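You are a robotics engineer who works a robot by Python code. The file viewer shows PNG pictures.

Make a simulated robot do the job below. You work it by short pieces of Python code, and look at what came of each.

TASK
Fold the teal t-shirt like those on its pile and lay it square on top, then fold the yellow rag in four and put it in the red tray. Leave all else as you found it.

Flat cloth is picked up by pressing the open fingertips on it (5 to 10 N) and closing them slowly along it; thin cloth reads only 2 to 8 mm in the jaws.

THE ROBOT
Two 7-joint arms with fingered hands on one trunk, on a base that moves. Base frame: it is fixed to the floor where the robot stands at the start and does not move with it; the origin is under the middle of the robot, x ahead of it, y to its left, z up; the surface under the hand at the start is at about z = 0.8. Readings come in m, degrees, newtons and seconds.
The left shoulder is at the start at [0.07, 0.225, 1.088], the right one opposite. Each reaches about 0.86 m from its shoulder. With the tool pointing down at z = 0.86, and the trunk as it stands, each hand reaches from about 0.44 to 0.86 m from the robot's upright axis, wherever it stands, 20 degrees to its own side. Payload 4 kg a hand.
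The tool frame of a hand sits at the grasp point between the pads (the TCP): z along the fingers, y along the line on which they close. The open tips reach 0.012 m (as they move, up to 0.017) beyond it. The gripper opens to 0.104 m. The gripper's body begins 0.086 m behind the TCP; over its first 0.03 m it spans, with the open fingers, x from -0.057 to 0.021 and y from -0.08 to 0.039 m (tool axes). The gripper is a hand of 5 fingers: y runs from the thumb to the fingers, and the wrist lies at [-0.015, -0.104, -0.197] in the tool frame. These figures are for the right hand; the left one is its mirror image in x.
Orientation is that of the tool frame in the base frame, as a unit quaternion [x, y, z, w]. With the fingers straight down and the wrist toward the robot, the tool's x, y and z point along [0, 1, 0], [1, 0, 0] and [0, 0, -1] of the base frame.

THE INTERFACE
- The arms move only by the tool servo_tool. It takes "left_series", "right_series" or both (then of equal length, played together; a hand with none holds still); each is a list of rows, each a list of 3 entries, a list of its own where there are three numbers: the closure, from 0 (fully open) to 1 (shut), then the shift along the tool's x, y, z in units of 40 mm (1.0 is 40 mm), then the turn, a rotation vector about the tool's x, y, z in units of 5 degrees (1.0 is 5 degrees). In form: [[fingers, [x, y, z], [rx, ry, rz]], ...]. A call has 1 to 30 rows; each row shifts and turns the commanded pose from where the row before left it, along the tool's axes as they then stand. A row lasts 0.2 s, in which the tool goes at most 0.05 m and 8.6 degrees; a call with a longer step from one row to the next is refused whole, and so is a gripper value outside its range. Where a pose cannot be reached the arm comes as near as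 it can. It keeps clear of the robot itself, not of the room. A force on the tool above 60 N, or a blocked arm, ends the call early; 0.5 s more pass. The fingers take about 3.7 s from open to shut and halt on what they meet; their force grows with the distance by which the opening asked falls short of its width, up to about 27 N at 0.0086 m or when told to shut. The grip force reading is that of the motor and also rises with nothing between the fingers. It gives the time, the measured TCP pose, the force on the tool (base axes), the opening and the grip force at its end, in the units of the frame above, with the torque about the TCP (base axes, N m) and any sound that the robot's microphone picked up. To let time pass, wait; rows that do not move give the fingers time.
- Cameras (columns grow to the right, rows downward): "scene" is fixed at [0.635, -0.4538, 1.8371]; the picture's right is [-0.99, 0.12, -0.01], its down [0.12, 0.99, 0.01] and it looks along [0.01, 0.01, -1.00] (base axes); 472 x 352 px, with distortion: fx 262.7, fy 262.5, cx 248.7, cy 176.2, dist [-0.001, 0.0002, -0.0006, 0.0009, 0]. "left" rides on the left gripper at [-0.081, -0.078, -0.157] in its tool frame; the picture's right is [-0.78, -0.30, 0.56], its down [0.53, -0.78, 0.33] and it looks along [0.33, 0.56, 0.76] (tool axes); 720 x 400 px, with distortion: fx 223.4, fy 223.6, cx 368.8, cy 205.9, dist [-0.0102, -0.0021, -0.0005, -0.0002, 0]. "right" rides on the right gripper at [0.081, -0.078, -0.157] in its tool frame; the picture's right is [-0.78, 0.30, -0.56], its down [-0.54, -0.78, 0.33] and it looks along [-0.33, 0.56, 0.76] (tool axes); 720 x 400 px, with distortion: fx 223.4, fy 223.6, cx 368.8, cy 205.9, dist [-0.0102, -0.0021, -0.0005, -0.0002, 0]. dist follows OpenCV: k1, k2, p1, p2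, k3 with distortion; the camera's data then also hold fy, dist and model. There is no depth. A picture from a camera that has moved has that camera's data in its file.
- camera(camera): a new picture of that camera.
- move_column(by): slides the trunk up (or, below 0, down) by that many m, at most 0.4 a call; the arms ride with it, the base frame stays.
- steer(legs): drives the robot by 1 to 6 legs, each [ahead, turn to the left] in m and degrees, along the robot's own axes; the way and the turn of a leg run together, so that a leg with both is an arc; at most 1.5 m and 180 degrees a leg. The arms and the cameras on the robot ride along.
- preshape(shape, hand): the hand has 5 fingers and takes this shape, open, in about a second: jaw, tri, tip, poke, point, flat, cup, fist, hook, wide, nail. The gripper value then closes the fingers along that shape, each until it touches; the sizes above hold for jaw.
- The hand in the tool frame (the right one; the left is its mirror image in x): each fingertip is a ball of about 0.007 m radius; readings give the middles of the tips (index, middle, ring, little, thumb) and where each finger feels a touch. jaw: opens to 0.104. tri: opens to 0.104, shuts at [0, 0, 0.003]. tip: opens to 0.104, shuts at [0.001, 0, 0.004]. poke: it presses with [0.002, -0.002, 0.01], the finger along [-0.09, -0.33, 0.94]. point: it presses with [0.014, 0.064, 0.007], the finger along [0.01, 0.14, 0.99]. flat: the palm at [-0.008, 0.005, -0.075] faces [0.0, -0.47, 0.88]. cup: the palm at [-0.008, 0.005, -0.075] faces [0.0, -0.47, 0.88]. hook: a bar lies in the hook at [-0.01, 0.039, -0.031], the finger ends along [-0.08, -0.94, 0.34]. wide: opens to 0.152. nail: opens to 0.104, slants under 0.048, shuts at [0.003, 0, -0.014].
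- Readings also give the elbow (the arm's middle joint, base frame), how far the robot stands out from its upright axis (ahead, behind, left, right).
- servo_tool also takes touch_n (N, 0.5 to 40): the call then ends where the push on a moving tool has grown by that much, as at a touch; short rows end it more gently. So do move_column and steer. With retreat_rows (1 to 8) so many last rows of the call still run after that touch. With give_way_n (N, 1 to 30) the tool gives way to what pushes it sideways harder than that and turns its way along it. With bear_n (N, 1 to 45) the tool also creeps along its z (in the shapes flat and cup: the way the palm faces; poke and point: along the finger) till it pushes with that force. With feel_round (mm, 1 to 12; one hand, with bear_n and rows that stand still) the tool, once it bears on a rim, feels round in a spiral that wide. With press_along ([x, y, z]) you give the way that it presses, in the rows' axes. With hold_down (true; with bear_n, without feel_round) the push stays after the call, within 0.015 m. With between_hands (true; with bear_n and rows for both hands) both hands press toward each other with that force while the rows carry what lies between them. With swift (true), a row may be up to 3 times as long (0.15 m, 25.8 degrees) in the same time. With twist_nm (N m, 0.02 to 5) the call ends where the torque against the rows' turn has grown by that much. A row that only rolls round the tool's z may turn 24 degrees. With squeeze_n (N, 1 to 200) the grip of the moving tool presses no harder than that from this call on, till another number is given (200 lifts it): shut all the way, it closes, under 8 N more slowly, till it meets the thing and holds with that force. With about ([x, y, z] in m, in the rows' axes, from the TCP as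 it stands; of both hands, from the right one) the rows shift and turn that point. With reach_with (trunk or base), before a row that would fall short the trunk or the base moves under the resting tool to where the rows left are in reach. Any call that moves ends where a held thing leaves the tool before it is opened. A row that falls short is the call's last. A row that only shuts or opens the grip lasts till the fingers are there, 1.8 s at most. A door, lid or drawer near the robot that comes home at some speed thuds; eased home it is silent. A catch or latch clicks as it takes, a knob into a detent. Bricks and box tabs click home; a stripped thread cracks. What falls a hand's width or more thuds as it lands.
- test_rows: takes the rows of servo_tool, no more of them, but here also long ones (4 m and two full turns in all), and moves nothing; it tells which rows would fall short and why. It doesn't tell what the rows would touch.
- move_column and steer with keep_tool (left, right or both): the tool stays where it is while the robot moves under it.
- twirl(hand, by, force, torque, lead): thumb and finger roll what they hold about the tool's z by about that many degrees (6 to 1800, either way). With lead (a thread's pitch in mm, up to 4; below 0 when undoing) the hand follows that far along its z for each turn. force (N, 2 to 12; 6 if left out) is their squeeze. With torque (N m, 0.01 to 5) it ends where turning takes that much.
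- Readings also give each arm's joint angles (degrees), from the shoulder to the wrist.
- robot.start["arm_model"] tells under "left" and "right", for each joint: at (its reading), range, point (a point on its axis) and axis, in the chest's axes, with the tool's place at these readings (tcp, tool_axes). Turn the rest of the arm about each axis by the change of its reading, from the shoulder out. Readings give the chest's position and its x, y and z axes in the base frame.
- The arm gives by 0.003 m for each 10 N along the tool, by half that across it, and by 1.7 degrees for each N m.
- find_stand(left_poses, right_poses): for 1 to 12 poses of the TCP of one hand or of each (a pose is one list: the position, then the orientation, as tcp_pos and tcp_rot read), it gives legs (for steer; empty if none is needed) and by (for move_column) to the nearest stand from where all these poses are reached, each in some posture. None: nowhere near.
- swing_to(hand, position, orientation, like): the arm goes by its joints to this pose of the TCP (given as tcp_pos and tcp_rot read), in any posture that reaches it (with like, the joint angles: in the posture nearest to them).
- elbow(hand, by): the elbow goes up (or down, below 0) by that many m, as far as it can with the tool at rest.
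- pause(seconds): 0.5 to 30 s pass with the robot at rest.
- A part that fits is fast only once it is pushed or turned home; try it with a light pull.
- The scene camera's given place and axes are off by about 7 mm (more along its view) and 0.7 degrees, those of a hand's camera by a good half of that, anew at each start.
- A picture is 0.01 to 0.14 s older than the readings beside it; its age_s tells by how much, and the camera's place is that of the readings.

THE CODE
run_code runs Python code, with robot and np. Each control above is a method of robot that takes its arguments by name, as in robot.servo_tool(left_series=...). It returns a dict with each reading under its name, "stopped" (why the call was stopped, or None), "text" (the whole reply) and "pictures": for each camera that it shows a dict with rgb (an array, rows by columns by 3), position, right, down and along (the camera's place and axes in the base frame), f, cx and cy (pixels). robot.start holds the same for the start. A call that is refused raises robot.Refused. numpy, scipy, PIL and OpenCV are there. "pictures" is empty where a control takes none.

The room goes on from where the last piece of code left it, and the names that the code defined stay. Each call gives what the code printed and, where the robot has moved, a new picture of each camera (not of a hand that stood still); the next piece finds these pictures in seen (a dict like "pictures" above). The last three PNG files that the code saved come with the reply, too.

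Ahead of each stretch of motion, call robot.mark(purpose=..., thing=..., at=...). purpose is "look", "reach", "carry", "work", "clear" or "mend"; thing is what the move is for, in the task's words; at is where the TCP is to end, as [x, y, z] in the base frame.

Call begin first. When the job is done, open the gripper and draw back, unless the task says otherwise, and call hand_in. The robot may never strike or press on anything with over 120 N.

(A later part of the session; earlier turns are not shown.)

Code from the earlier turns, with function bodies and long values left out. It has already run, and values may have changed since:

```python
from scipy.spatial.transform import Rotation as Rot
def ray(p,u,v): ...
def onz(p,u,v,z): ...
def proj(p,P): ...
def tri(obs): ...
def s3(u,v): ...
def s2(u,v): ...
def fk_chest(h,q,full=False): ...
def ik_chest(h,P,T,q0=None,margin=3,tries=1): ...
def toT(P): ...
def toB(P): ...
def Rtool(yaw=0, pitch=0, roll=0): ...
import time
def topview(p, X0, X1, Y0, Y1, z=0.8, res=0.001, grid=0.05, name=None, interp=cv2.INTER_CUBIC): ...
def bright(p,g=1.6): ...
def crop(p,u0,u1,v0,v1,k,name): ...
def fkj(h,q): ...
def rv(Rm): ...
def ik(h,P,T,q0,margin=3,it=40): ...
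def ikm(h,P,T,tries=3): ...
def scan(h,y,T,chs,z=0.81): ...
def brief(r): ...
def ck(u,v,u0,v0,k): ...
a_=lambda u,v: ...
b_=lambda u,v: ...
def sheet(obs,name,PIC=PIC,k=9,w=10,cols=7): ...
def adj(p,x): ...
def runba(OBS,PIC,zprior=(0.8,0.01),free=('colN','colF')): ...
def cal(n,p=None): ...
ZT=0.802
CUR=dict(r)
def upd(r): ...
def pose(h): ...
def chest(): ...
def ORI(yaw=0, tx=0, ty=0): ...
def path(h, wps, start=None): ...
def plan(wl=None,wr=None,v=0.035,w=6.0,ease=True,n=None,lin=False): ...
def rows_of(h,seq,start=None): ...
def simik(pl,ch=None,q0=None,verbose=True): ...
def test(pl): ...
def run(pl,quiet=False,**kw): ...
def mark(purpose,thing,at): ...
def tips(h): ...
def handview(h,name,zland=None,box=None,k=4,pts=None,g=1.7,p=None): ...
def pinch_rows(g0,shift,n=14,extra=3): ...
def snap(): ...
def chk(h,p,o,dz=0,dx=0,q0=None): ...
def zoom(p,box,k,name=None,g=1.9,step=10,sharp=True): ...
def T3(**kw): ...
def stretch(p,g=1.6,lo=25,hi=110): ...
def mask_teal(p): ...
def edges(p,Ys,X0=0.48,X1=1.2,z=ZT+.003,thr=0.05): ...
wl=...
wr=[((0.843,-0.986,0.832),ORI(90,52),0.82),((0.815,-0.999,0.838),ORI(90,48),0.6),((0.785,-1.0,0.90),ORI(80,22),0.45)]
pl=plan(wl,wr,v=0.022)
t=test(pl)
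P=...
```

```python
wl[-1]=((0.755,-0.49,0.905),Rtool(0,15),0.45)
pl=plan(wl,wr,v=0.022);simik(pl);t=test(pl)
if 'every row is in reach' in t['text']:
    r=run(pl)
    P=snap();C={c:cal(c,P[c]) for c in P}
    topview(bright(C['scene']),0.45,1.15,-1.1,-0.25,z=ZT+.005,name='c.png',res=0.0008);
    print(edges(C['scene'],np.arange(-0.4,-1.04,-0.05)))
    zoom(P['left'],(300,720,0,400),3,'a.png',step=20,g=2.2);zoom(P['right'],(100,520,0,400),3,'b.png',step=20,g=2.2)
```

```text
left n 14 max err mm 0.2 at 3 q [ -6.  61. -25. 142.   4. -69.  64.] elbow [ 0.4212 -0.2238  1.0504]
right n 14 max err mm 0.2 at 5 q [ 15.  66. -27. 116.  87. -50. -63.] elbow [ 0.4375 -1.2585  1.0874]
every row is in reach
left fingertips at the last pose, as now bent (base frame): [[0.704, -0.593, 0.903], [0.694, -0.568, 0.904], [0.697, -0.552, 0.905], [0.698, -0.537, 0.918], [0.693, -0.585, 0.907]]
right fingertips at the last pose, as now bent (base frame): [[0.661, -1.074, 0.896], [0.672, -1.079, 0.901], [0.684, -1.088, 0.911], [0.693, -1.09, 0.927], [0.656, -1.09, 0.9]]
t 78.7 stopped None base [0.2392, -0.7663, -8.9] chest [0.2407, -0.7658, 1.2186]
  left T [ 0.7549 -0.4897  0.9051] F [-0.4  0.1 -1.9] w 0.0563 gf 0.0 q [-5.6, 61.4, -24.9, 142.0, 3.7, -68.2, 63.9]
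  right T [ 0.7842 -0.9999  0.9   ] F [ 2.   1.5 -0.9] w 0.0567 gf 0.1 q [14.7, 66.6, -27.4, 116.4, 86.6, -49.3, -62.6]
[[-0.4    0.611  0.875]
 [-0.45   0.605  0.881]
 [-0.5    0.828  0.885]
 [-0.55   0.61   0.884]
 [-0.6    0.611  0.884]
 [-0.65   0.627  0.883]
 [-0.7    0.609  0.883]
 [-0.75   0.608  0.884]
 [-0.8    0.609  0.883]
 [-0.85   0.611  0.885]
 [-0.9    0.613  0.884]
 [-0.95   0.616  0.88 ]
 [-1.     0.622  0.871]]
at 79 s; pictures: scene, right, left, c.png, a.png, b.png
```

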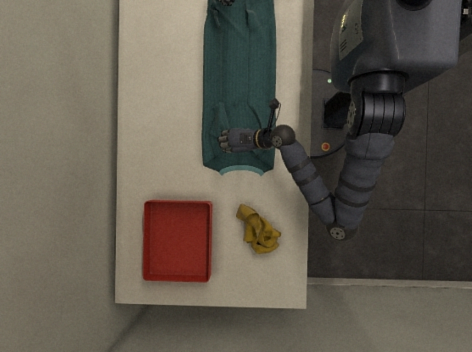

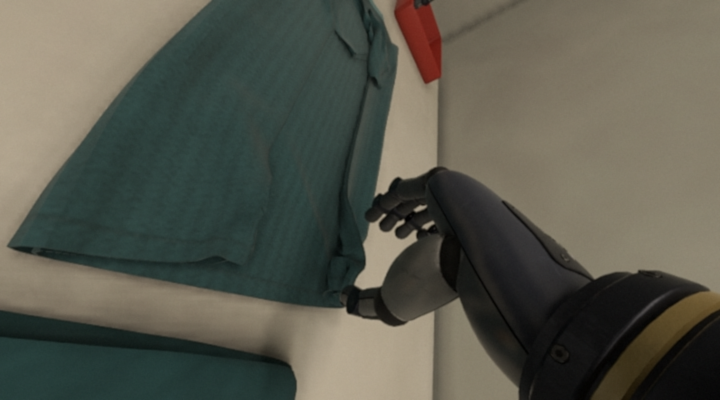

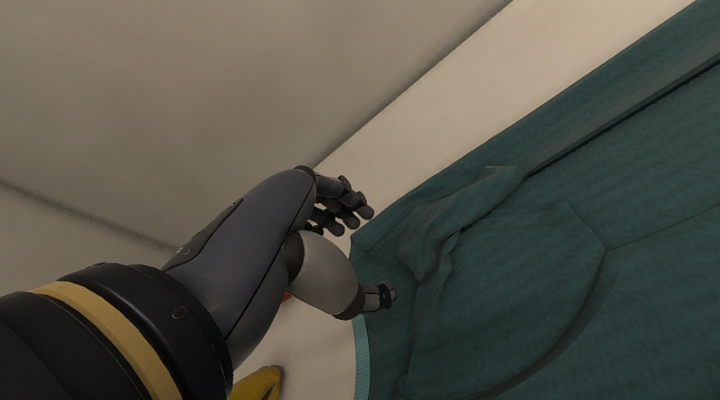

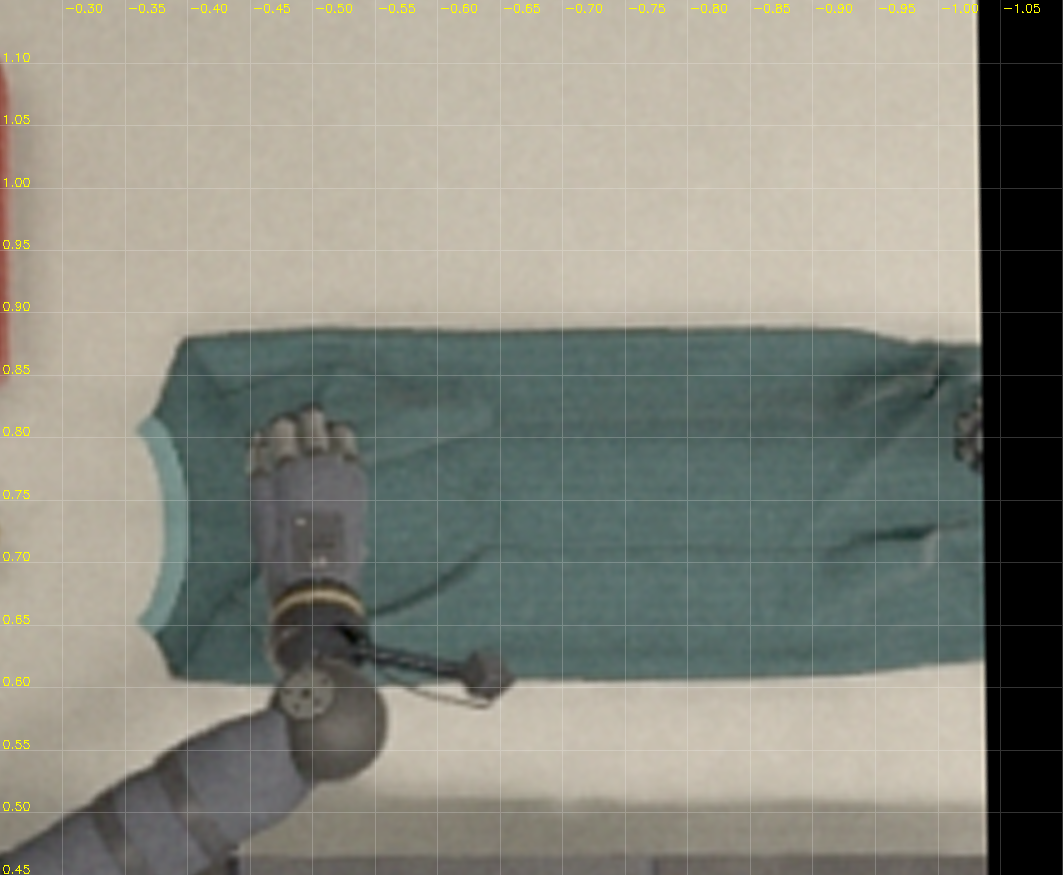

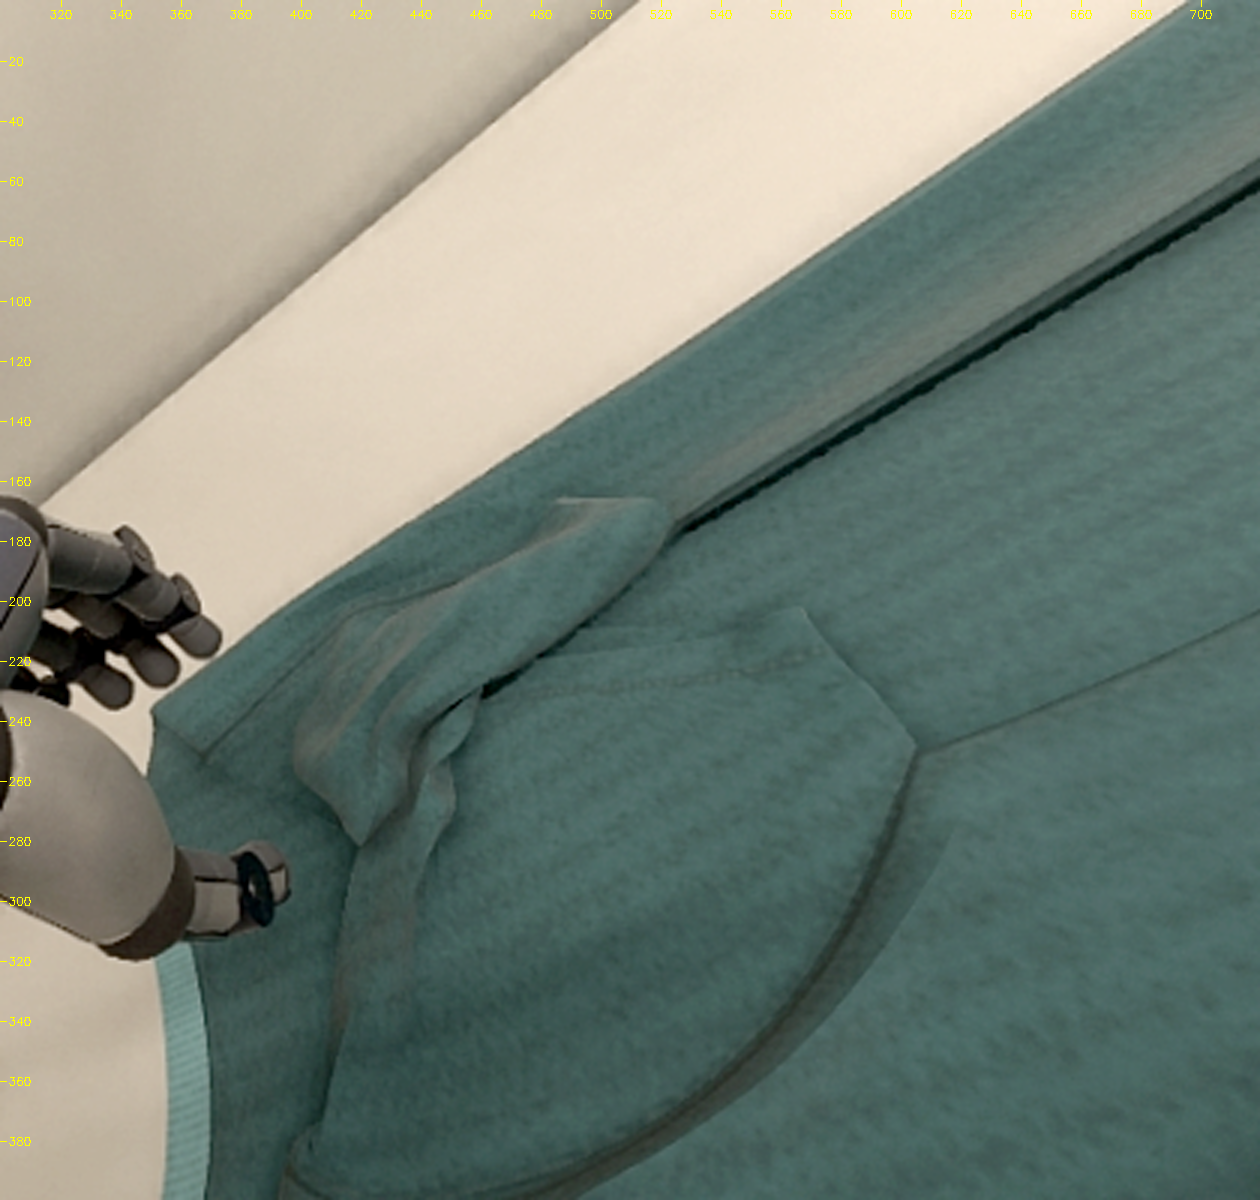

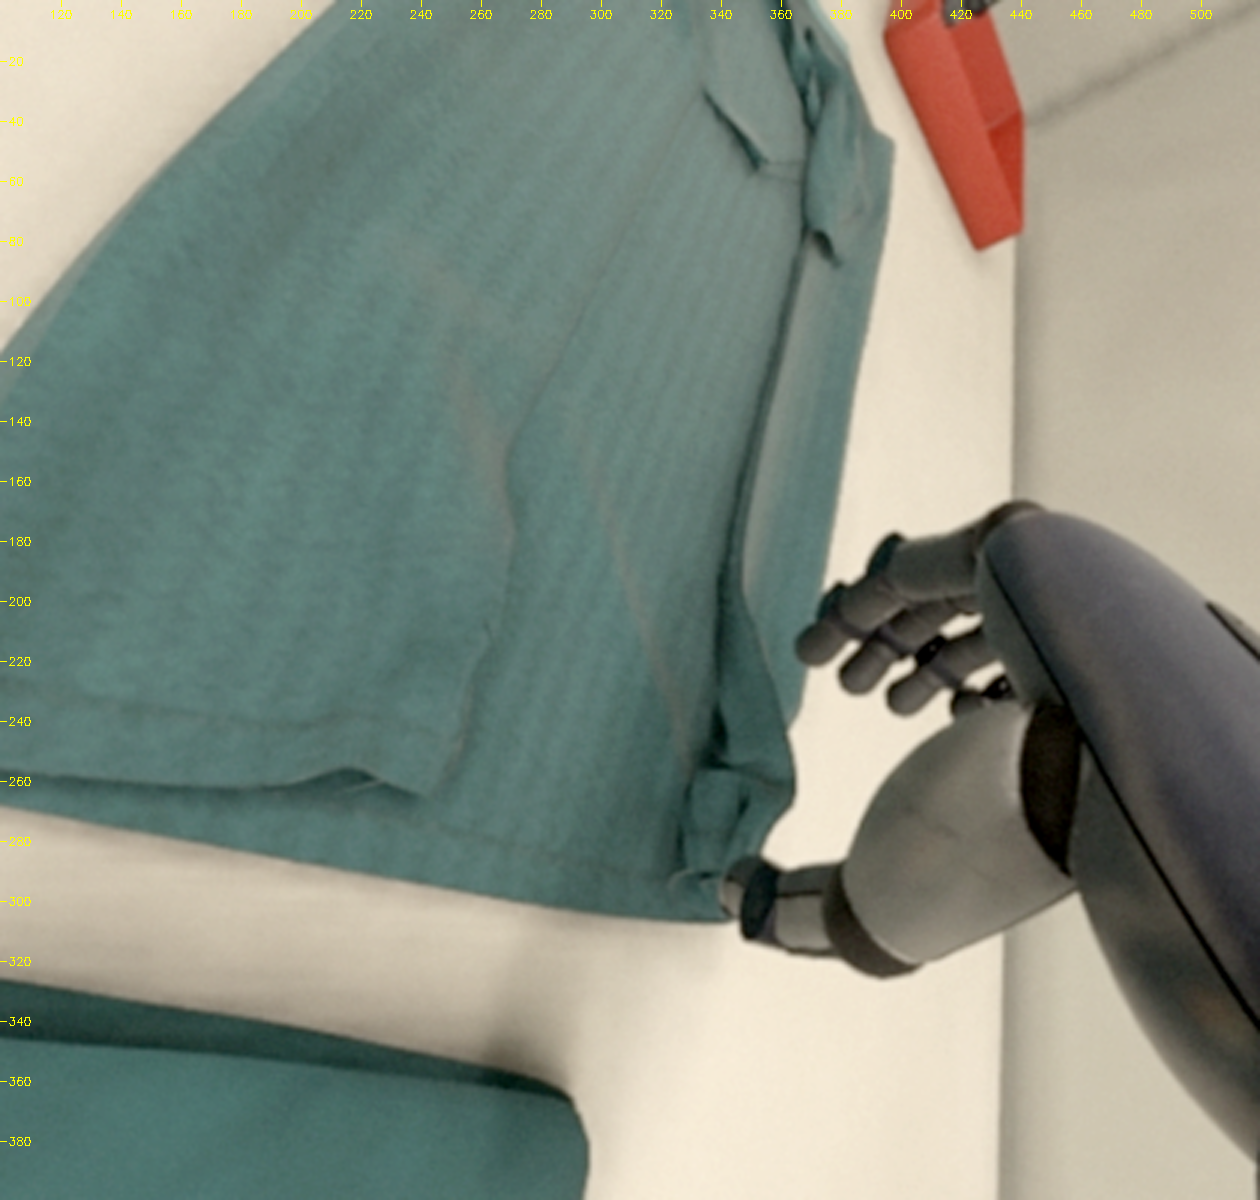

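```python
def segd(a,b,c,d,n=7):
    s=np.linspace(0,1,n)[:,None];A=a+(b-a)*s;e=d-c
    t=np.clip((A-c)@e/(e@e+1e-9),0,1)[:,None]
    return np.linalg.norm(A-(c+t*e),axis=1).min()
def caps(h,q):
    P_,T_,J,pts=fkj(h,q);sg=1 if h=='right' else -1
    cam=P_+T_@[sg*0.081,-0.078,-0.157];kn=P_+T_@[-sg*0.015,-0.005,-0.085]
    return [(pts[1],pts[3],0.052),(pts[3],pts[5],0.047),(pts[5],kn,0.042),(kn,P_+T_@[-sg*0.015,0,-0.025],0.038),(cam,cam,0.024)]
def boxd(a,b,lo,hi,n=8,s0=0):
    A=a+(b-a)*np.linspace(s0,1,n)[:,None];return np.linalg.norm(A-np.clip(A,lo,hi),axis=1).min()
def clear_self(h,q):
    cs=caps(h,q);d=[]
    for i,(a,b,r_) in enumerate(cs):
        d.append(boxd(a,b,[-0.2,-0.13,-0.17],[0.135,0.13,0.2],s0=0.45 if i==0 else 0)-r_)
        d.append(boxd(a,b,[-0.1,-0.06,-1],[0.07,0.06,0])-r_)
    return min(d)
def clear_pair(ql,qr):
    return min(segd(a,b,c,d)-r1-r2 for a,b,r1 in caps('left',ql) for c,d,r2 in caps('right',qr))
def stand(X,Y,hd,z): return np.array([X,Y,z]),Rot.from_euler('z',hd,degrees=True).as_matrix()
rng=np.random.default_rng(0)
def sols(h,p,R,S,n=8):
    cp,cR=S;out=[]
    for k in range(n):
        q0=np.array([35,45,-35,100,0,-70,0.])+rng.normal(size=7)*[25,25,25,20,70,20,70]
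        q,e,pts=ik(h,cR.T@(np.array(p)-cp),cR.T@R,q0,margin=4,it=50)
        if e<1e-3 and q[5]<0 and pts[3][2]+cp[2]>0.89: out.append((clear_self(h,q),q))
    return sorted(out,key=lambda x:-x[0])
def pair(pl_,Rl,pr_,Rr,S):
    A=sols('left',pl_,Rl,S);B=sols('right',pr_,Rr,S)
    if not A or not B: return 'no reach (%d,%d)'%(len(A),len(B))
    best=max(((min(a[0],b[0],clear_pair(a[1],b[1])),a[1],b[1]) for a in A[:4] for b in B[:4]),key=lambda x:x[0])
    return 'clear %.3f L%s R%s'%(best[0],np.round(best[1]).astype(int),np.round(best[2]).astype(int))
t0=time.time()
print('start')
for S in [(0.3325,-0.731,45),(0.3325,-0.731,65),(0.3325,-0.731,85),(0.32,-0.86,85)]:
    print(S,pair((0.66,-0.41,0.813),ORI(0),(0.826,-0.415,0.813),ORI(0),stand(*S,1.218)))
for tl,z in ((60,0.87),(80,0.915)):
    print('end',tl)
    for S in [(0.29,-1.25,20),(0.29,-1.25,45),(0.28,-1.35,30),(0.28,-1.35,45),(0.28,-1.35,65),(0.275,-1.42,45),(0.275,-1.42,65),(0.275,-1.42,85),(0.27,-1.5,85)]:
        print(S,pair((0.66,-1.01,z),ORI(0,0,tl),(0.826,-1.01,z),ORI(0,0,tl),stand(*S,1.218)))
print(time.time()-t0)
```

```text
start
(0.3325, -0.731, 45) clear 0.041 L[ 40  28 -69 107  31 -62  27] R[  45   18  -63   86   10 -100   96]
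(0.3325, -0.731, 65) clear 0.041 L[ 36   2 -64  90  32 -66   2] R[  28   41  -45  105   11 -105  102]
(0.3325, -0.731, 85) clear 0.014 L[ 54 -16 -90  70  52 -51   3] R[ -12   34    5  118   -2 -106   87]
(0.32, -0.86, 85) no reach (0,7)
end 60
(0.29, -1.25, 20) clear 0.039 L[  17   10  -66  111  -49 -106    7] R[ 20  15 -43  95   2 -36  95]
(0.29, -1.25, 45) clear 0.025 L[  37   -5  -91   95  -29 -103   17] R[  75   55 -126  114  -25  -60 -168]
(0.28, -1.35, 30) clear 0.039 L[  55   20  -98  108  -11 -107   35] R[ 22   8 -37  86  -7 -37  99]
(0.28, -1.35, 45) clear 0.039 L[ 53   6 -97  97 -13 -97  27] R[  8  13 -17 100  -7 -40  94]
(0.28, -1.35, 65) clear 0.022 L[  69  -19 -117   82    5  -84   40] R[  65   69 -114  113  -22  -63 -168]
(0.275, -1.42, 45) clear 0.039 L[ 41  12 -77  96 -23 -83  11] R[ 24  17 -35  87 -14 -42 116]
(0.275, -1.42, 65) clear 0.035 L[  61  -10 -104   79   -5  -75   27] R[  3  33 -15 103 -15 -46 125]
(0.275, -1.42, 85) no reach (0,7)
(0.27, -1.5, 85) no reach (0,7)
end 80
(0.29, -1.25, 20) clear 0.039 L[  20    8  -73  105  -64 -111   -5] R[ 14  12 -35  94   8 -17  94]
(0.29, -1.25, 45) clear 0.012 L[  32   -9  -91   90  -51 -104    1] R[  41   61  -87  112  -50  -53 -159]
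(0.28, -1.35, 30) clear 0.039 L[  40   16  -86  105  -41 -108    7] R[  54   27  -91   86  -40  -43 -168]
(0.28, -1.35, 45) clear 0.039 L[ 41   3 -89  94 -41 -98   5] R[  79   38 -130   99  -33  -67 -142]
(0.28, -1.35, 65) clear 0.012 L[  57  -18 -111   80  -21  -93   20] R[  83   61 -143  112  -37  -79 -136]
(0.275, -1.42, 45) clear 0.039 L[ 52  10 -94  94 -30 -95  14] R[ 21  19 -34  87 -36 -27 147]
(0.275, -1.42, 65) clear 0.019 L[ 45 -10 -91  77 -37 -76   7] R[  37   61  -76  103  -40  -59 -161]
(0.275, -1.42, 85) no reach (0,5)
(0.27, -1.5, 85) no reach (0,7)
1.2628836631774902
at 79 s; pictures: none, as the robot has not moved
```

```python
zoom(P['scene'],(195,245,0,50),16,'a.png');zoom(P['right'],(305,385,185,320),8,'b.png',g=2.3);
topview(bright(C['right'],2.2),0.55,0.95,-1.15,-0.8,z=ZT+.004,name='c.png',res=0.0004);
for uv in [(364,262),(358,238),(347,200),(338,256),(327,291)]:
    print(uv,[toT(onz(C['right'],*uv,z)) for z in (0.81,0.825,0.84)])
```

```text
(364, 262) [array([ 0.8979, -0.9719,  0.81  ]), array([ 0.8783, -0.9787,  0.825 ]), array([ 0.8587, -0.9854,  0.84  ])]
(358, 238) [array([ 0.874 , -0.9441,  0.81  ]), array([ 0.8562, -0.953 ,  0.825 ]), array([ 0.8385, -0.9619,  0.84  ])]
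(347, 200) [array([ 0.8341, -0.9027,  0.81  ]), array([ 0.8193, -0.9148,  0.825 ]), array([ 0.8045, -0.9268,  0.84  ])]
(338, 256) [array([ 0.8421, -0.9823,  0.81  ]), array([ 0.8268, -0.9883,  0.825 ]), array([ 0.8114, -0.9943,  0.84  ])]
(327, 291) [array([ 0.8376, -1.0261,  0.81  ]), array([ 0.8225, -1.0288,  0.825 ]), array([ 0.8075, -1.0315,  0.84  ])]
at 79 s; pictures: a.png, b.png, c.png
```

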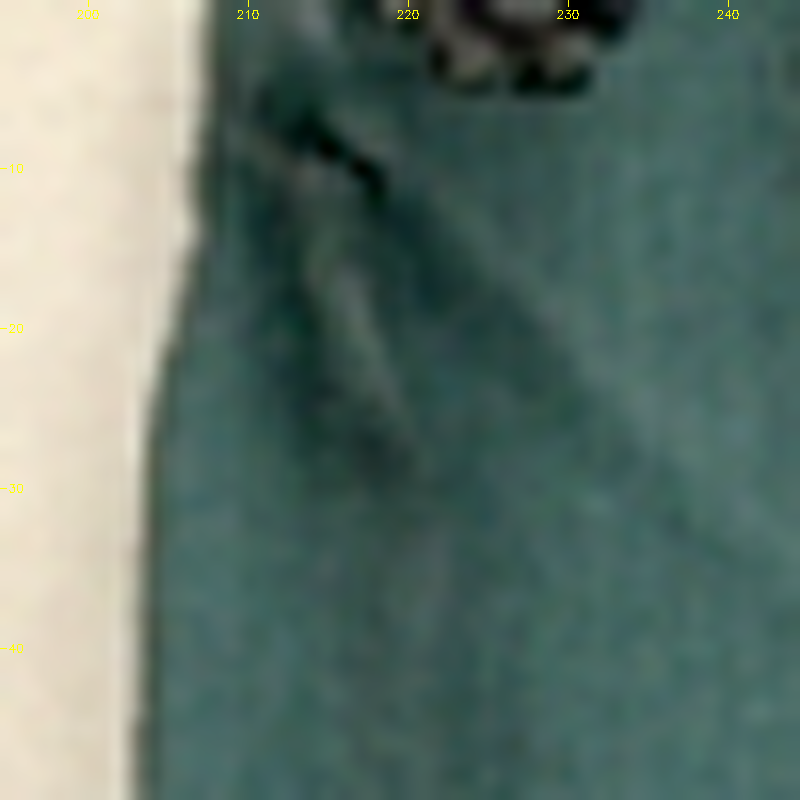

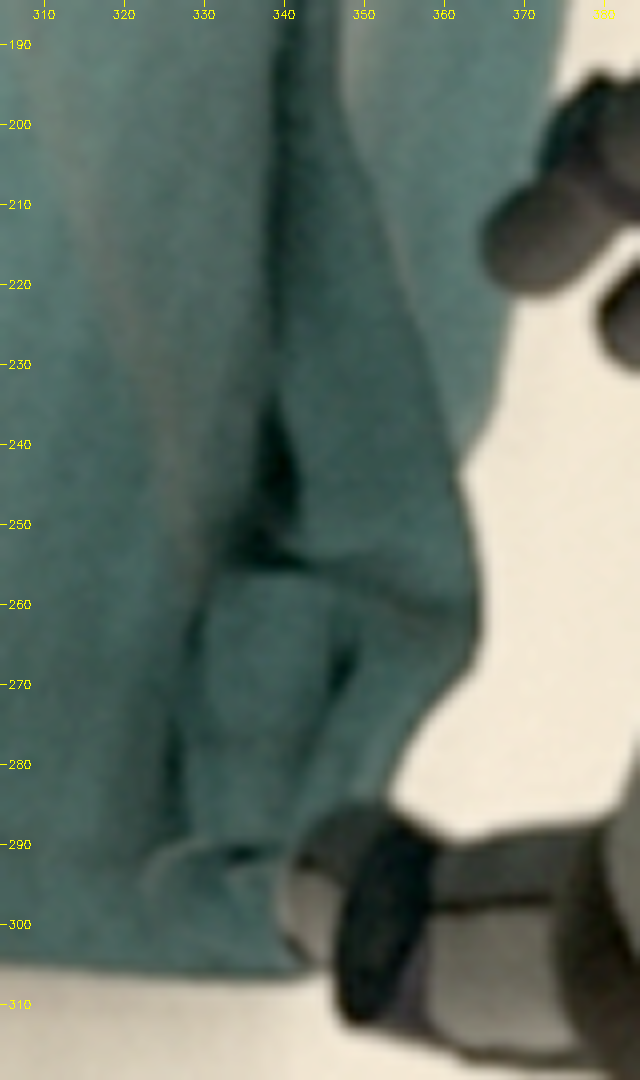

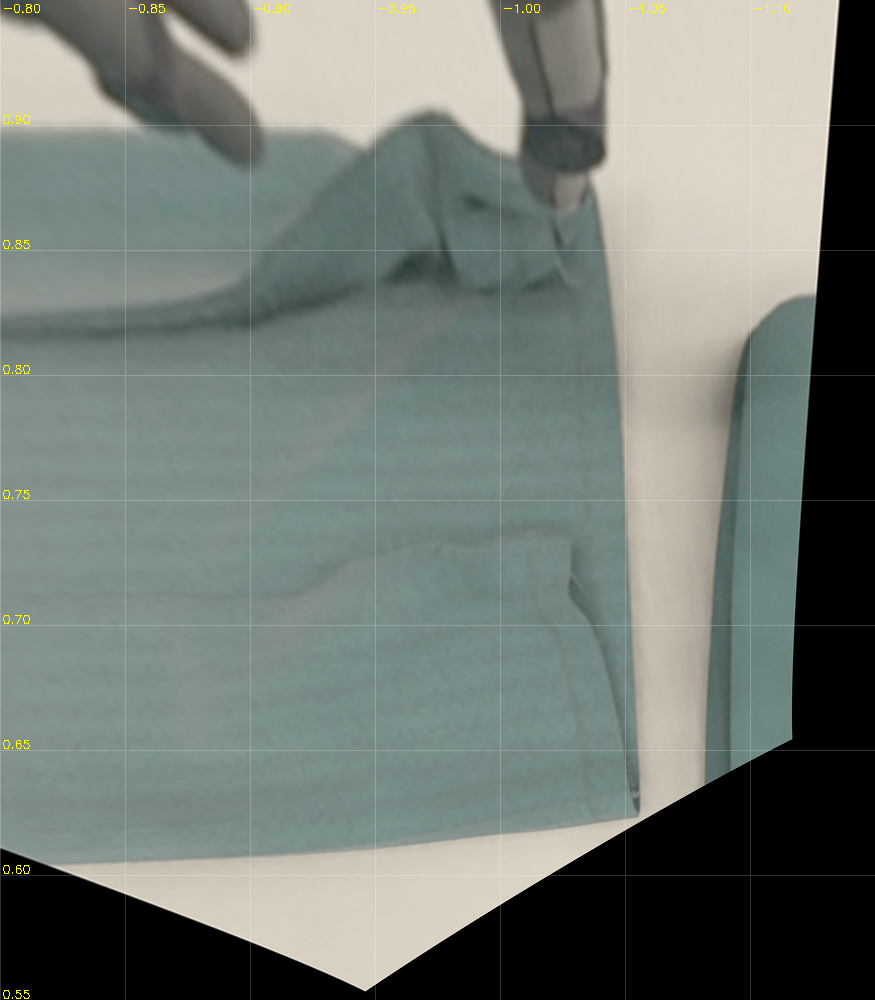

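```python
mark("work","teal t-shirt",[0.805,-0.99,0.82])
wr=[((0.85,-0.993,0.885),ORI(82,8),0.7),((0.882,-0.987,0.862),ORI(85,0),0.82),((0.876,-0.986,0.842),ORI(85,0),0.82),((0.845,-0.986,0.84),ORI(85,0),0.82),((0.82,-0.988,0.832),ORI(85,0),0.82),((0.806,-0.99,0.819),ORI(85,0),0.82)]
pl=plan(wr=wr,v=0.02);simik(pl);r=run(pl)
mark("clear","teal t-shirt",[0.79,-0.985,0.91])
pl=plan(wr=[((0.805,-0.99,0.85),ORI(82),0.78),((0.79,-0.985,0.91),ORI(55),0.58)],v=0.03);simik(pl);r=run(pl)
P=snap();C={c:cal(c,P[c]) for c in P}
topview(bright(C['scene']),0.45,1.15,-1.1,-0.25,z=ZT+.005,name='c.png',res=0.0008);
zoom(P['right'],(100,520,0,400),3,'b.png',step=20,g=2.2);
```

```text
right n 14 max err mm 0.3 at 8 q [ 32.  48. -40.  89.  89. -73. -68.] elbow [ 0.5196 -1.1996  1.0312]
t 81.9 stopped None base [0.2392, -0.7663, -8.9] chest [0.2409, -0.7659, 1.2186]
  left T [ 0.755  -0.4897  0.9049] F [-0.1  0.4 -2. ] w 0.0563 gf 0.1 q [-5.7, 61.4, -24.9, 142.0, 3.6, -68.2, 63.9]
  right T [ 0.8059 -0.99    0.819 ] F [-1.4  1.8  1.4] w 0.0173 gf 0.0 q [31.1, 47.8, -38.9, 89.3, 88.8, -73.7, -67.4]
right n 8 max err mm 0.2 at 7 q [ 27.  60. -32. 113.  78. -64. -22.] elbow [ 0.4795 -1.2403  1.069 ]
t 83.8 stopped None base [0.2392, -0.7663, -8.9] chest [0.2406, -0.7659, 1.218]
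  left T [ 0.7548 -0.4898  0.905 ] F [-0.5  0.3 -1.9] w 0.0563 gf 0.0 q [-5.6, 61.4, -24.9, 142.1, 3.7, -68.3, 63.9]
  right T [ 0.7903 -0.9848  0.9097] F [-0.3  1.9  1.1] w 0.0418 gf 0.0 q [27.5, 60.0, -33.3, 113.4, 78.3, -63.4, -22.4]
at 84 s; pictures: scene, right, c.png, b.png
```

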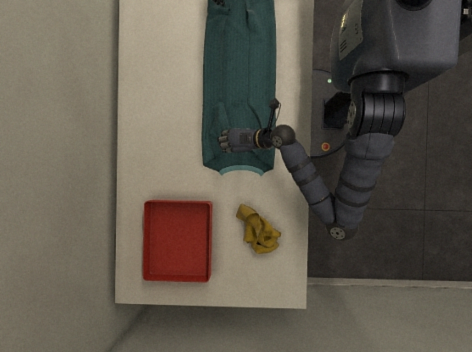

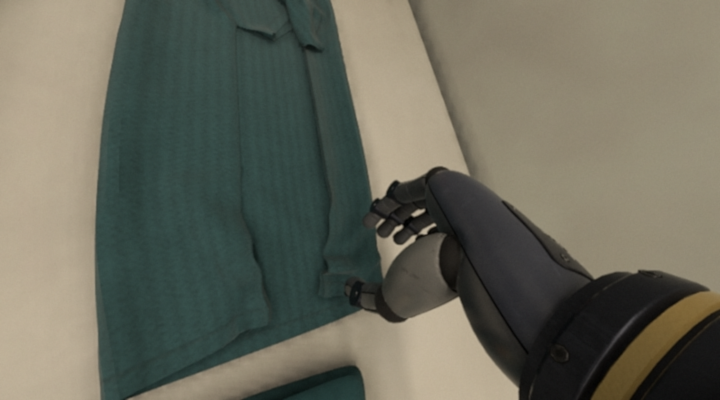

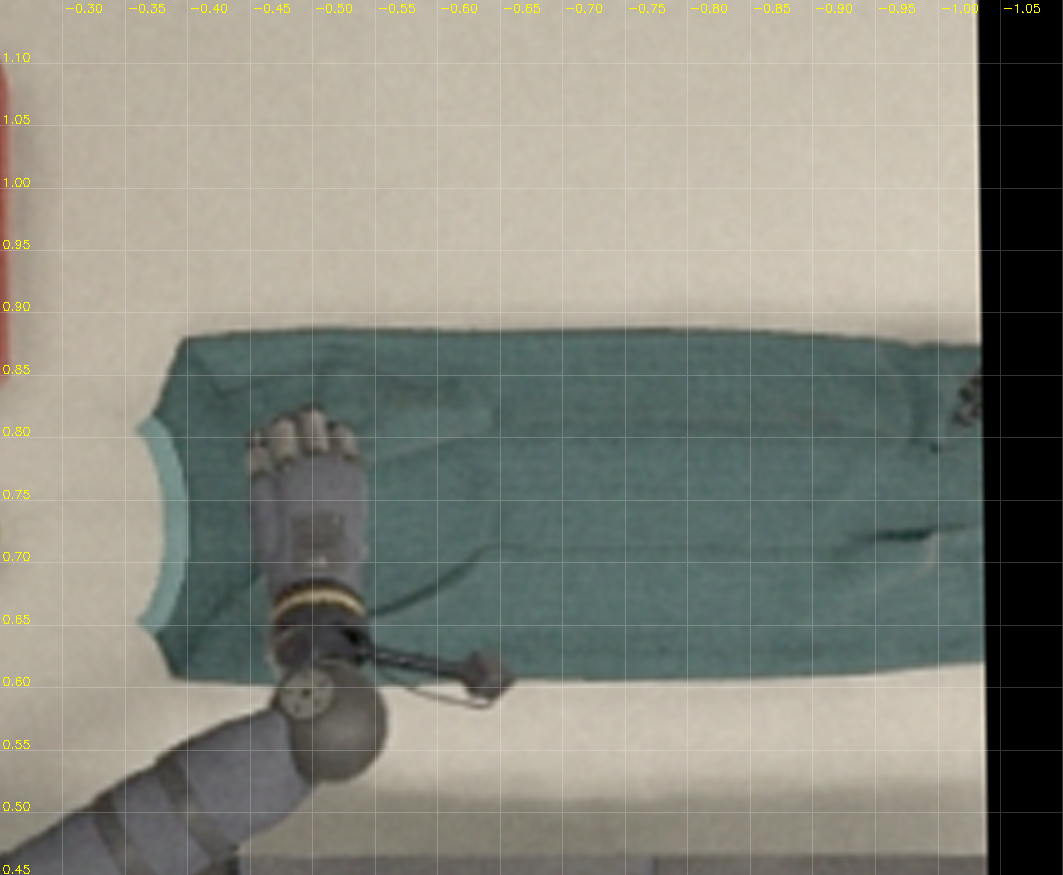

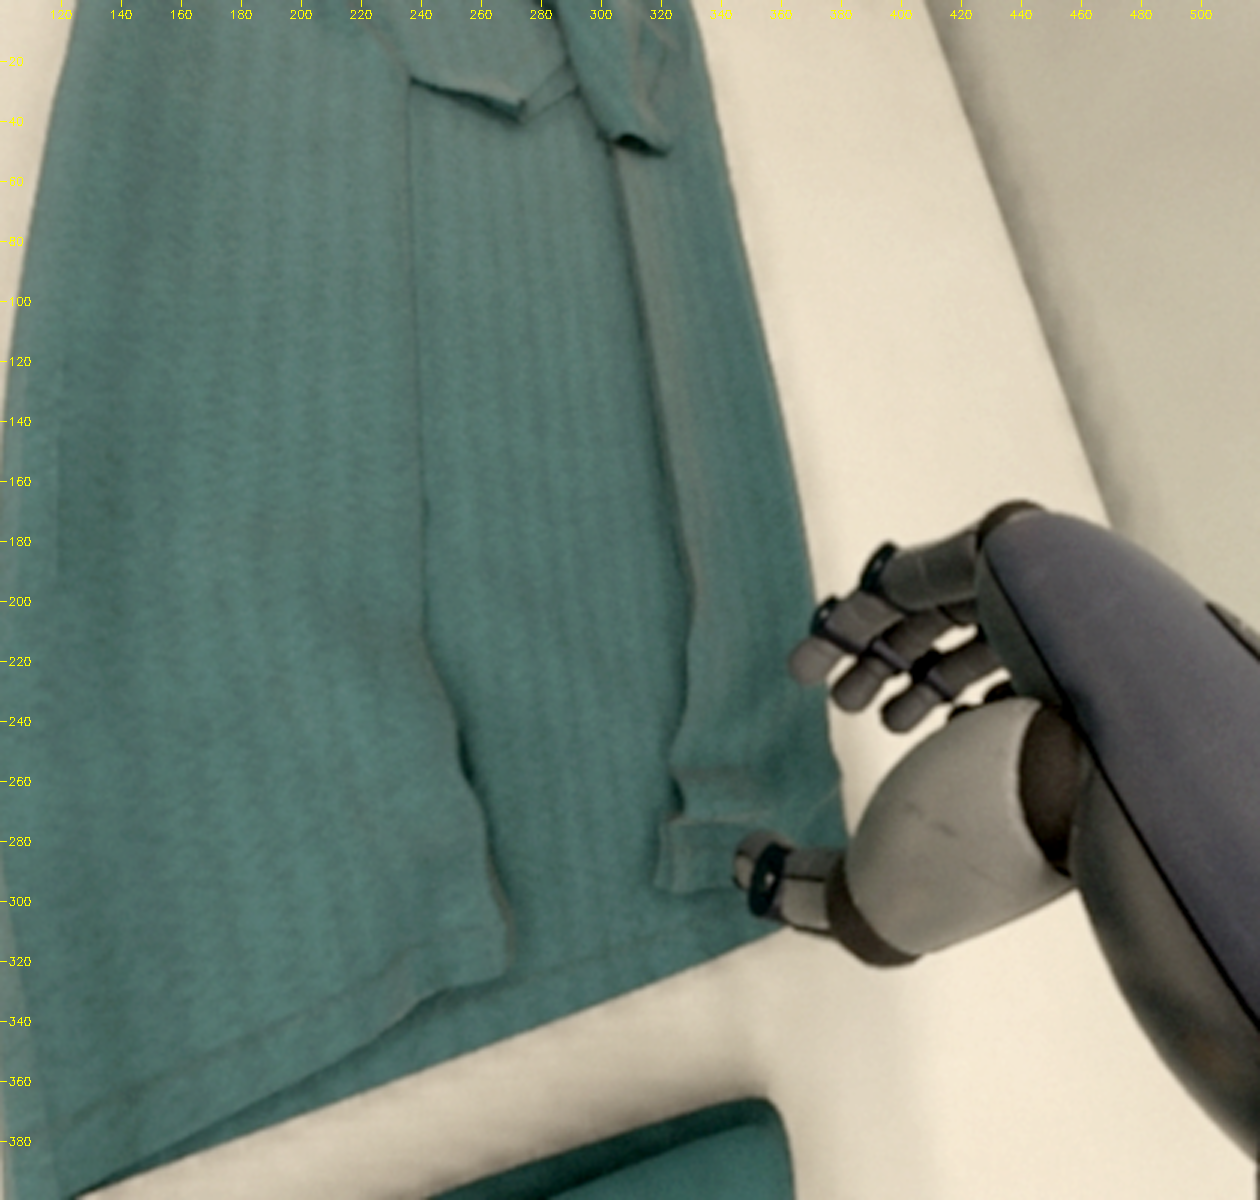

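```python
def vtest(S,L,Rr,full=False):
    # test poses as if the chest stood at S=(X,Y,heading,z); nothing moves
    cp,cR=chest();sp,sR=stand(*S);kw={}
    for h,W in (('left',L),('right',Rr)):
        if W: kw[h+'_series']=rows_of(h,[(cp+cR@sR.T@(np.array(p)-sp),cR@sR.T@R,1.0) for p,R in W])
    t=robot.test_rows(**kw)['text']
    return ' | '.join(l[:330] for l in t.split('\n') if 'fingertips' not in l)
for S in [(0.3325,-0.731,70),(0.3325,-0.731,80),(0.3325,-0.731,88),(0.36,-0.731,88)]:
    print(S)
    for y,z,tl in ((-0.412,0.813,0),(-0.46,0.97,20),(-0.46,0.97,35),(-0.43,0.95,35)):
        print('  ',y,z,tl,pair((0.66,y,z),ORI(0,0,tl),(0.826,y,z),ORI(0,0,tl),stand(*S,1.218)))
    print(vtest((*S,1.218),[((0.64,-0.41,0.87),ORI(0)),((0.66,-0.41,0.813),ORI(0)),((0.66,-0.46,0.97),ORI(0,0,20))],[((0.85,-0.415,0.87),ORI(0)),((0.826,-0.415,0.813),ORI(0)),((0.826,-0.46,0.97),ORI(0,0,20))]))
```

```text
(0.3325, -0.731, 70)
   -0.412 0.813 0 clear 0.039 L[  85   -8 -124   85   53  -27   52] R[   9   24  -13  108  -12 -106   78]
   -0.46 0.97 20 clear 0.039 L[ 69  -9 -86 105  34 -83  32] R[   3   50   -3  139   16 -111  100]
   -0.46 0.97 35 no reach (7,0)
   -0.43 0.95 35 clear 0.027 L[ 53 -10 -83 104   9 -91  14] R[ -5  64 -11 138  12 -88 126]
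every row is in reach
(0.3325, -0.731, 80)
   -0.412 0.813 0 clear 0.028 L[ 55 -10 -90  76  50 -51   9] R[  -2   41   -9  115    3 -107   94]
   -0.46 0.97 20 no reach (7,0)
   -0.46 0.97 35 no reach (0,0)
   -0.43 0.95 35 no reach (5,0)
right hand would fall short: row 3 (row 3: joint 4 at its end (1 is at the shoulder); short by 0.007 m and 1.0 degrees; the last pose is in reach with the trunk moved by 0.05 m; with reach_with the robot looks for a place from which the rows are in reach)
(0.3325, -0.731, 88)
   -0.412 0.813 0 no reach (0,5)
   -0.46 0.97 20 no reach (0,0)
   -0.46 0.97 35 no reach (0,0)
   -0.43 0.95 35 no reach (0,0)
left hand would fall short: row 2, 3 (row 2: the arm would meet the robot's body; short by 0.029 m and 0.0 degrees; no clear posture reaches the last pose from here; it does with the tool turned by [-14.0, 2.0, -5.0] degrees about the base axes; with reach_with the robot looks for a place from which the rows are in reach) | right hand would fall short: row 3 (row 3: joint 4 at its end (1 is at the shoulder); short by 0.031 m and 4.0 degrees; the last pose is in reach with the trunk moved by 0.05 m; with reach_with the robot looks for a place from which the rows are in reach)
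(0.36, -0.731, 88)
   -0.412 0.813 0 clear 0.026 L[  76  -19 -115   75   69  -31   19] R[ -16   46   -2  122    7 -108  104]
   -0.46 0.97 20 no reach (0,0)
   -0.46 0.97 35 no reach (0,0)
   -0.43 0.95 35 no reach (0,0)
right hand would fall short: row 3 (row 3: joint 4 at its end (1 is at the shoulder); short by 0.052 m and 6.0 degrees; the last pose is in reach with the trunk moved by 0.1 m; with reach_with the robot looks for a place from which the rows are in reach)
at 84 s; pictures: scene
```

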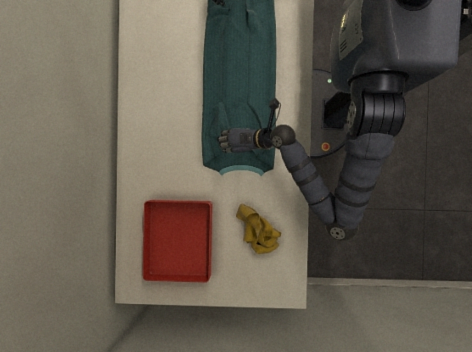

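```python
print('start')
for hd in (-15,-2,10,20):
  for z in (1.218,1.15):
    S=(0.3325,-0.731,hd,z);print(S,pair((0.826,-0.415,0.813),ORI(0),(0.66,-0.41,0.813),ORI(0),stand(*S)))
for tl,z in ((45,0.85),(55,0.86),(65,0.88),(80,0.915)):
    print('end',tl)
    for hd in (-20,-35,-50,-65,-80):
      for ch in (1.218,1.05):
        S=(0.3325,-0.731,hd,ch)
        print(S,pair((0.826,-1.01,z),ORI(0,0,tl),(0.66,-1.01,z),ORI(0,0,tl),stand(*S)))
```

```text
start
(0.3325, -0.731, -15, 1.218) no reach (6,0)
(0.3325, -0.731, -15, 1.15) no reach (6,0)
(0.3325, -0.731, -2, 1.218) no reach (8,0)
(0.3325, -0.731, -2, 1.15) no reach (5,0)
(0.3325, -0.731, 10, 1.218) no reach (7,0)
(0.3325, -0.731, 10, 1.15) no reach (2,0)
(0.3325, -0.731, 20, 1.218) clear -0.002 L[ 55  39 -79  95  36 -53  46] R[  45  -19  -86   72    8 -104  102]
(0.3325, -0.731, 20, 1.15) clear -0.015 L[ 62  42 -78 102  43 -59  46] R[  55  -19  -86   79   19 -111  105]
end 45
(0.3325, -0.731, -20, 1.218) no reach (0,7)
(0.3325, -0.731, -20, 1.05) no reach (0,2)
(0.3325, -0.731, -35, 1.218) clear 0.025 L[  72  -19 -112   31   54 -106   74] R[  88   40 -133  103 -147  -11  -84]
(0.3325, -0.731, -35, 1.05) no reach (1,0)
(0.3325, -0.731, -50, 1.218) clear 0.039 L[  80    7 -117   61   68 -109   92] R[  90   16 -137   89 -148  -19  -76]
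(0.3325, -0.731, -50, 1.05) clear 0.039 L[ 107    8 -128   76   91 -111   91] R[ 58  29 -62 104  93 -57  26]
(0.3325, -0.731, -65, 1.218) clear 0.039 L[  83   30 -120   80   73 -109  104] R[ 50   7 -74  74  98 -53  -5]
(0.3325, -0.731, -65, 1.05) clear 0.039 L[ 116   27 -139   93   96 -108  101] R[ 111    1 -130   89 -160  -30  -46]
(0.3325, -0.731, -80, 1.218) clear 0.015 L[  85   52 -124   95   73 -108  112] R[ 50 -14 -74  54  97 -62 -17]
(0.3325, -0.731, -80, 1.05) no reach (0,5)
end 55
(0.3325, -0.731, -20, 1.218) no reach (0,6)
(0.3325, -0.731, -20, 1.05) no reach (0,5)
(0.3325, -0.731, -35, 1.218) no reach (0,8)
(0.3325, -0.731, -35, 1.05) no reach (0,3)
(0.3325, -0.731, -50, 1.218) clear 0.039 L[  81   -1 -127   50   76 -111   83] R[  84   20 -130   84 -160  -28  -63]
(0.3325, -0.731, -50, 1.05) clear 0.039 L[ 109   -1 -140   68  100 -110   81] R[ 76  34 -87 101 125 -38  11]
(0.3325, -0.731, -65, 1.218) clear 0.039 L[  85   22 -129   72   81 -111   97] R[ 41   2 -58  67  95 -65  -9]
(0.3325, -0.731, -65, 1.05) clear 0.039 L[ 115   21 -143   87  100 -111   92] R[ 105    3 -128   85 -160  -37  -43]
(0.3325, -0.731, -80, 1.218) clear 0.005 L[  92   42 -138   88   85 -105  106] R[ 47 -18 -66  44 100 -70 -20]
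(0.3325, -0.731, -80, 1.05) no reach (0,5)
end 65
(0.3325, -0.731, -20, 1.218) no reach (0,5)
(0.3325, -0.731, -20, 1.05) no reach (0,0)
(0.3325, -0.731, -35, 1.218) no reach (0,8)
(0.3325, -0.731, -35, 1.05) no reach (0,2)
(0.3325, -0.731, -50, 1.218) no reach (0,6)
(0.3325, -0.731, -50, 1.05) no reach (0,1)
(0.3325, -0.731, -65, 1.218) clear 0.039 L[  88   14 -141   65   91 -111   88] R[ 44   3 -62  62 110 -65 -11]
(0.3325, -0.731, -65, 1.05) no reach (0,3)
(0.3325, -0.731, -80, 1.218) clear 0.007 L[  92   37 -143   82   91 -109   98] R[ 52 -19 -75  36 120 -71 -24]
(0.3325, -0.731, -80, 1.05) no reach (0,4)
end 80
(0.3325, -0.731, -20, 1.218) no reach (0,8)
(0.3325, -0.731, -20, 1.05) no reach (0,3)
(0.3325, -0.731, -35, 1.218) no reach (0,7)
(0.3325, -0.731, -35, 1.05) no reach (0,3)
(0.3325, -0.731, -50, 1.218) no reach (0,7)
(0.3325, -0.731, -50, 1.05) no reach (0,3)
(0.3325, -0.731, -65, 1.218) clear -0.030 L[  39  -18   21   56 -108 -111    9] R[  75   -1 -125   57 -159  -59  -45]
(0.3325, -0.731, -65, 1.05) no reach (0,1)
(0.3325, -0.731, -80, 1.218) no reach (3,0)
(0.3325, -0.731, -80, 1.05) no reach (0,6)
at 84 s; pictures: none, as the robot has not moved
```

```python
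print('start')
for yl,yr in ((0,30),(0,45),(-30,45),(-45,45),(-45,60),(-90,90)):
  for hd in (-2,15):
    S=(0.3325,-0.731,hd,1.218);print(yl,yr,hd,pair((0.845,-0.415,0.813),ORI(yl),(0.645,-0.41,0.813),ORI(yr),stand(*S)))
for tl,z in ((55,0.86),(70,0.89)):
  print('end',tl)
  for yl,yr in ((-30,30),(-45,45),(-90,90)):
    for hd in (-35,-50,-65):
        S=(0.3325,-0.731,hd,1.218)
        print(yl,yr,hd,pair((0.845,-1.01,z),ORI(yl,0,tl),(0.645,-1.01,z),ORI(yr,0,tl),stand(*S)))
```

```text
start
0 30 -2 no reach (8,0)
0 30 15 clear -0.027 L[ 29  32 -39  96  28 -65  24] R[ 24 -19 -69  82 -15 -86  56]
0 45 -2 no reach (6,0)
0 45 15 clear 0.019 L[ 40  40 -57  96  33 -59  36] R[ 46 -10 -88  85  13 -78  65]
-30 45 -2 no reach (5,0)
-30 45 15 clear 0.019 L[ 31  31 -33  87  53 -64 -20] R[ 46 -10 -87  85  12 -78  64]
-45 45 -2 no reach (7,0)
-45 45 15 clear 0.016 L[ 46  40 -58  81  78 -54 -35] R[ 43 -10 -85  85  10 -79  61]
-45 60 -2 no reach (8,0)
-45 60 15 clear 0.036 L[ 34  30 -34  81  64 -68 -40] R[ 57  -7 -96  87  26 -65  59]
-90 90 -2 no reach (6,0)
-90 90 15 clear 0.044 L[ 64  30 -78  54 110 -74 -92] R[ 56  -4 -91  83  47 -52  16]
end 55
-30 30 -35 clear 0.032 L[  73  -15 -104   30   53  -99   39] R[  75   40 -125   86 -159  -46  -96]
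-30 30 -50 clear 0.049 L[  78   13 -107   61   63 -105   57] R[  77   18 -128   72 -159  -53  -90]
-30 30 -65 clear 0.049 L[  74   38 -100   81   61 -110   65] R[  74   -5 -131   51 -160  -64  -83]
-45 45 -35 clear 0.039 L[  69  -11  -83   35   40 -101   24] R[  74   36 -127   78 -159  -59 -107]
-45 45 -50 clear 0.042 L[  72   17  -91   64   55 -106   40] R[ 39  14 -54  62 124 -78 -63]
-45 45 -65 clear 0.039 L[  65   41  -82   83   54 -110   48] R[  69  -11 -133   35 -160  -81  -92]
-90 90 -35 no reach (0,4)
-90 90 -50 clear 0.042 L[  63   18  -64   55   56 -106   -9] R[  58   -5  -93   18  159 -111 -121]
-90 90 -65 no reach (7,0)
end 70
-30 30 -35 no reach (0,7)
-30 30 -50 clear 0.049 L[  82    1 -122   45   76 -109   44] R[  72   17 -125   65 -154  -66  -85]
-30 30 -65 clear 0.047 L[  86   27 -122   69   79 -110   58] R[ 55  -1 -88  42 160 -76 -60]
-45 45 -35 no reach (0,7)
-45 45 -50 clear 0.042 L[  77    6 -104   47   66 -111   30] R[  68   13 -123   55 -156  -79  -94]
-45 45 -65 clear 0.023 L[  81   32 -109   71   74 -110   44] R[  61  -15 -124   19 -160  -95  -83]
-90 90 -35 no reach (0,7)
-90 90 -50 no reach (8,0)
-90 90 -65 no reach (7,0)
at 84 s; pictures: none, as the robot has not moved
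```

```python
def pairv(pl_,Rl,pr_,Rr,S,n=5):
    A=sols('left',pl_,Rl,S,n);B=sols('right',pr_,Rr,S,n)
    if not A: return 'L'
    if not B: return 'R'
    c=max(min(a[0],b[0],clear_pair(a[1],b[1])) for a in A[:3] for b in B[:3])
    return '+' if c>0.02 else ('o' if c>0 else 'x')
ARC=[(-0.415,0.813,0),(-0.46,0.92,3),(-0.54,0.97,8),(-0.62,0.98,15),(-0.70,0.98,22),(-0.78,0.98,30),(-0.86,0.97,40),(-0.94,0.94,52),(-1.01,0.88,64)]
hds=list(range(30,-70,-10))
for X,ch in ((0.3325,1.218),(0.3325,1.32),(0.26,1.218)):
    print(X,ch,hds)
    for y,z,tl in ARC:
        print('  %.2f'%y,' '.join(pairv((0.845,y,z),ORI(-35,0,tl),(0.645,y,z),ORI(40,0,tl),stand(X,-0.731,hd,ch)) for hd in hds))
```

```text
0.3325 1.218 [30, 20, 10, 0, -10, -20, -30, -40, -50, -60]
  -0.41 + o o R R R R R R R
  -0.46 + + + o R R R R R R
  -0.54 + + + + + o R R R R
  -0.62 R R R + + o o L L L
  -0.70 R R R R + + + o L L
  -0.78 L L R R R + + + + L
  -0.86 L L L R + + + + + +
  -0.94 L L L L L + + + + +
  -1.01 L L L L L L L + + +
0.3325 1.32 [30, 20, 10, 0, -10, -20, -30, -40, -50, -60]
  -0.41 + + o R R R R R R R
  -0.46 + + o o R R R R R R
  -0.54 + + + + + o R R R R
  -0.62 R + + + + o o o x L
  -0.70 R R R + + + + o o L
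  -0.78 L L R + + + + + + +
  -0.86 L L L L + + + + + +
  -0.94 L L L L L L + + + +
  -1.01 L L L L L L L L + R
0.26 1.218 [30, 20, 10, 0, -10, -20, -30, -40, -50, -60]
  -0.41 + + x R R R R R R R
  -0.46 + + x + R R R R R R
  -0.54 + + + + + o R R R R
  -0.62 R R + + + + + o R R
  -0.70 L R R + + + + + + R
  -0.78 L L R + + + + + + +
  -0.86 L L L L o + + x + +
  -0.94 L L L L L L + + + +
  -1.01 L L L L L L L L + R
at 84 s; pictures: none, as the robot has not moved
```

```python
mark("reach","teal t-shirt",[0.8475,-0.406,0.83])
r=upd(robot.steer(legs=[[0,25]]))
r=upd(robot.move_column(by=0.05));brief(r)
def simpair(pl):
    cp,cR=chest();q={h:np.array(CUR[h+'_joint angles'],float) for h in ('left','right')};cl=[]
    for i in range(len(next(iter(pl.values())))):
        for h in pl:
            p,R,g=pl[h][i];q[h],e,_=ik(h,cR.T@(p-cp),cR.T@R,q[h],margin=1)
        cl.append((clear_pair(q['left'],q['right']),clear_self('left',q['left']),clear_self('right',q['right'])))
    cl=np.array(cl);print('min clearance pair/left/right',cl.min(0),cl.argmin(0))
wl=[((0.75,-0.365,0.93),Rtool(-5,10),0.55),((0.835,-0.398,0.89),Rtool(-28,4),0.6),((0.8475,-0.406,0.832),Rtool(-35,2),0.61)]
wr=[((0.745,-0.60,0.945),Rtool(60),0.6),((0.645,-0.43,0.89),Rtool(40),0.61),((0.6335,-0.405,0.832),Rtool(35),0.61)]
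pl=plan(wl,wr,v=0.035);simik(pl);simpair(pl);t=test(pl)
```

```text
t 86.8 stopped None base [0.2411, -0.7697, 15.8] chest [0.2411, -0.7658, 1.2688]
  left T [ 0.6161 -0.3348  0.9538] F [-0.2  0.9 -1.2] w 0.0563 gf 0.1 q [-5.8, 61.2, -24.8, 141.8, 3.6, -68.0, 63.8]
  right T [ 0.8549 -0.7699  0.9594] F [-2.1  0.9  1.7] w 0.0419 gf 0.0 q [27.5, 60.0, -33.5, 113.3, 78.3, -63.3, -22.5]
left n 17 max err mm 0.2 at 16 q [ 45.  28. -57.  72.  70. -50. -31.] elbow [ 0.46   -0.2836  1.0648]
right n 17 max err mm 0.2 at 0 q [ 26. -10. -72.  85. -10. -84.  61.] elbow [ 0.5917 -0.7826  0.9838]
min clearance pair/left/right [0.015  0.1088 0.0025] [11 16 16]
every row is in reach
left fingertips at the last pose, as now bent (base frame): [[0.814, -0.534, 0.83], [0.825, -0.521, 0.83], [0.837, -0.509, 0.833], [0.848, -0.499, 0.846], [0.765, -0.481, 0.829]]
right fingertips at the last pose, as now bent (base frame): [[0.602, -0.46, 0.828], [0.61, -0.475, 0.828], [0.618, -0.49, 0.832], [0.627, -0.503, 0.844], [0.554, -0.493, 0.829]]
at 87 s; pictures: scene, right, left
```

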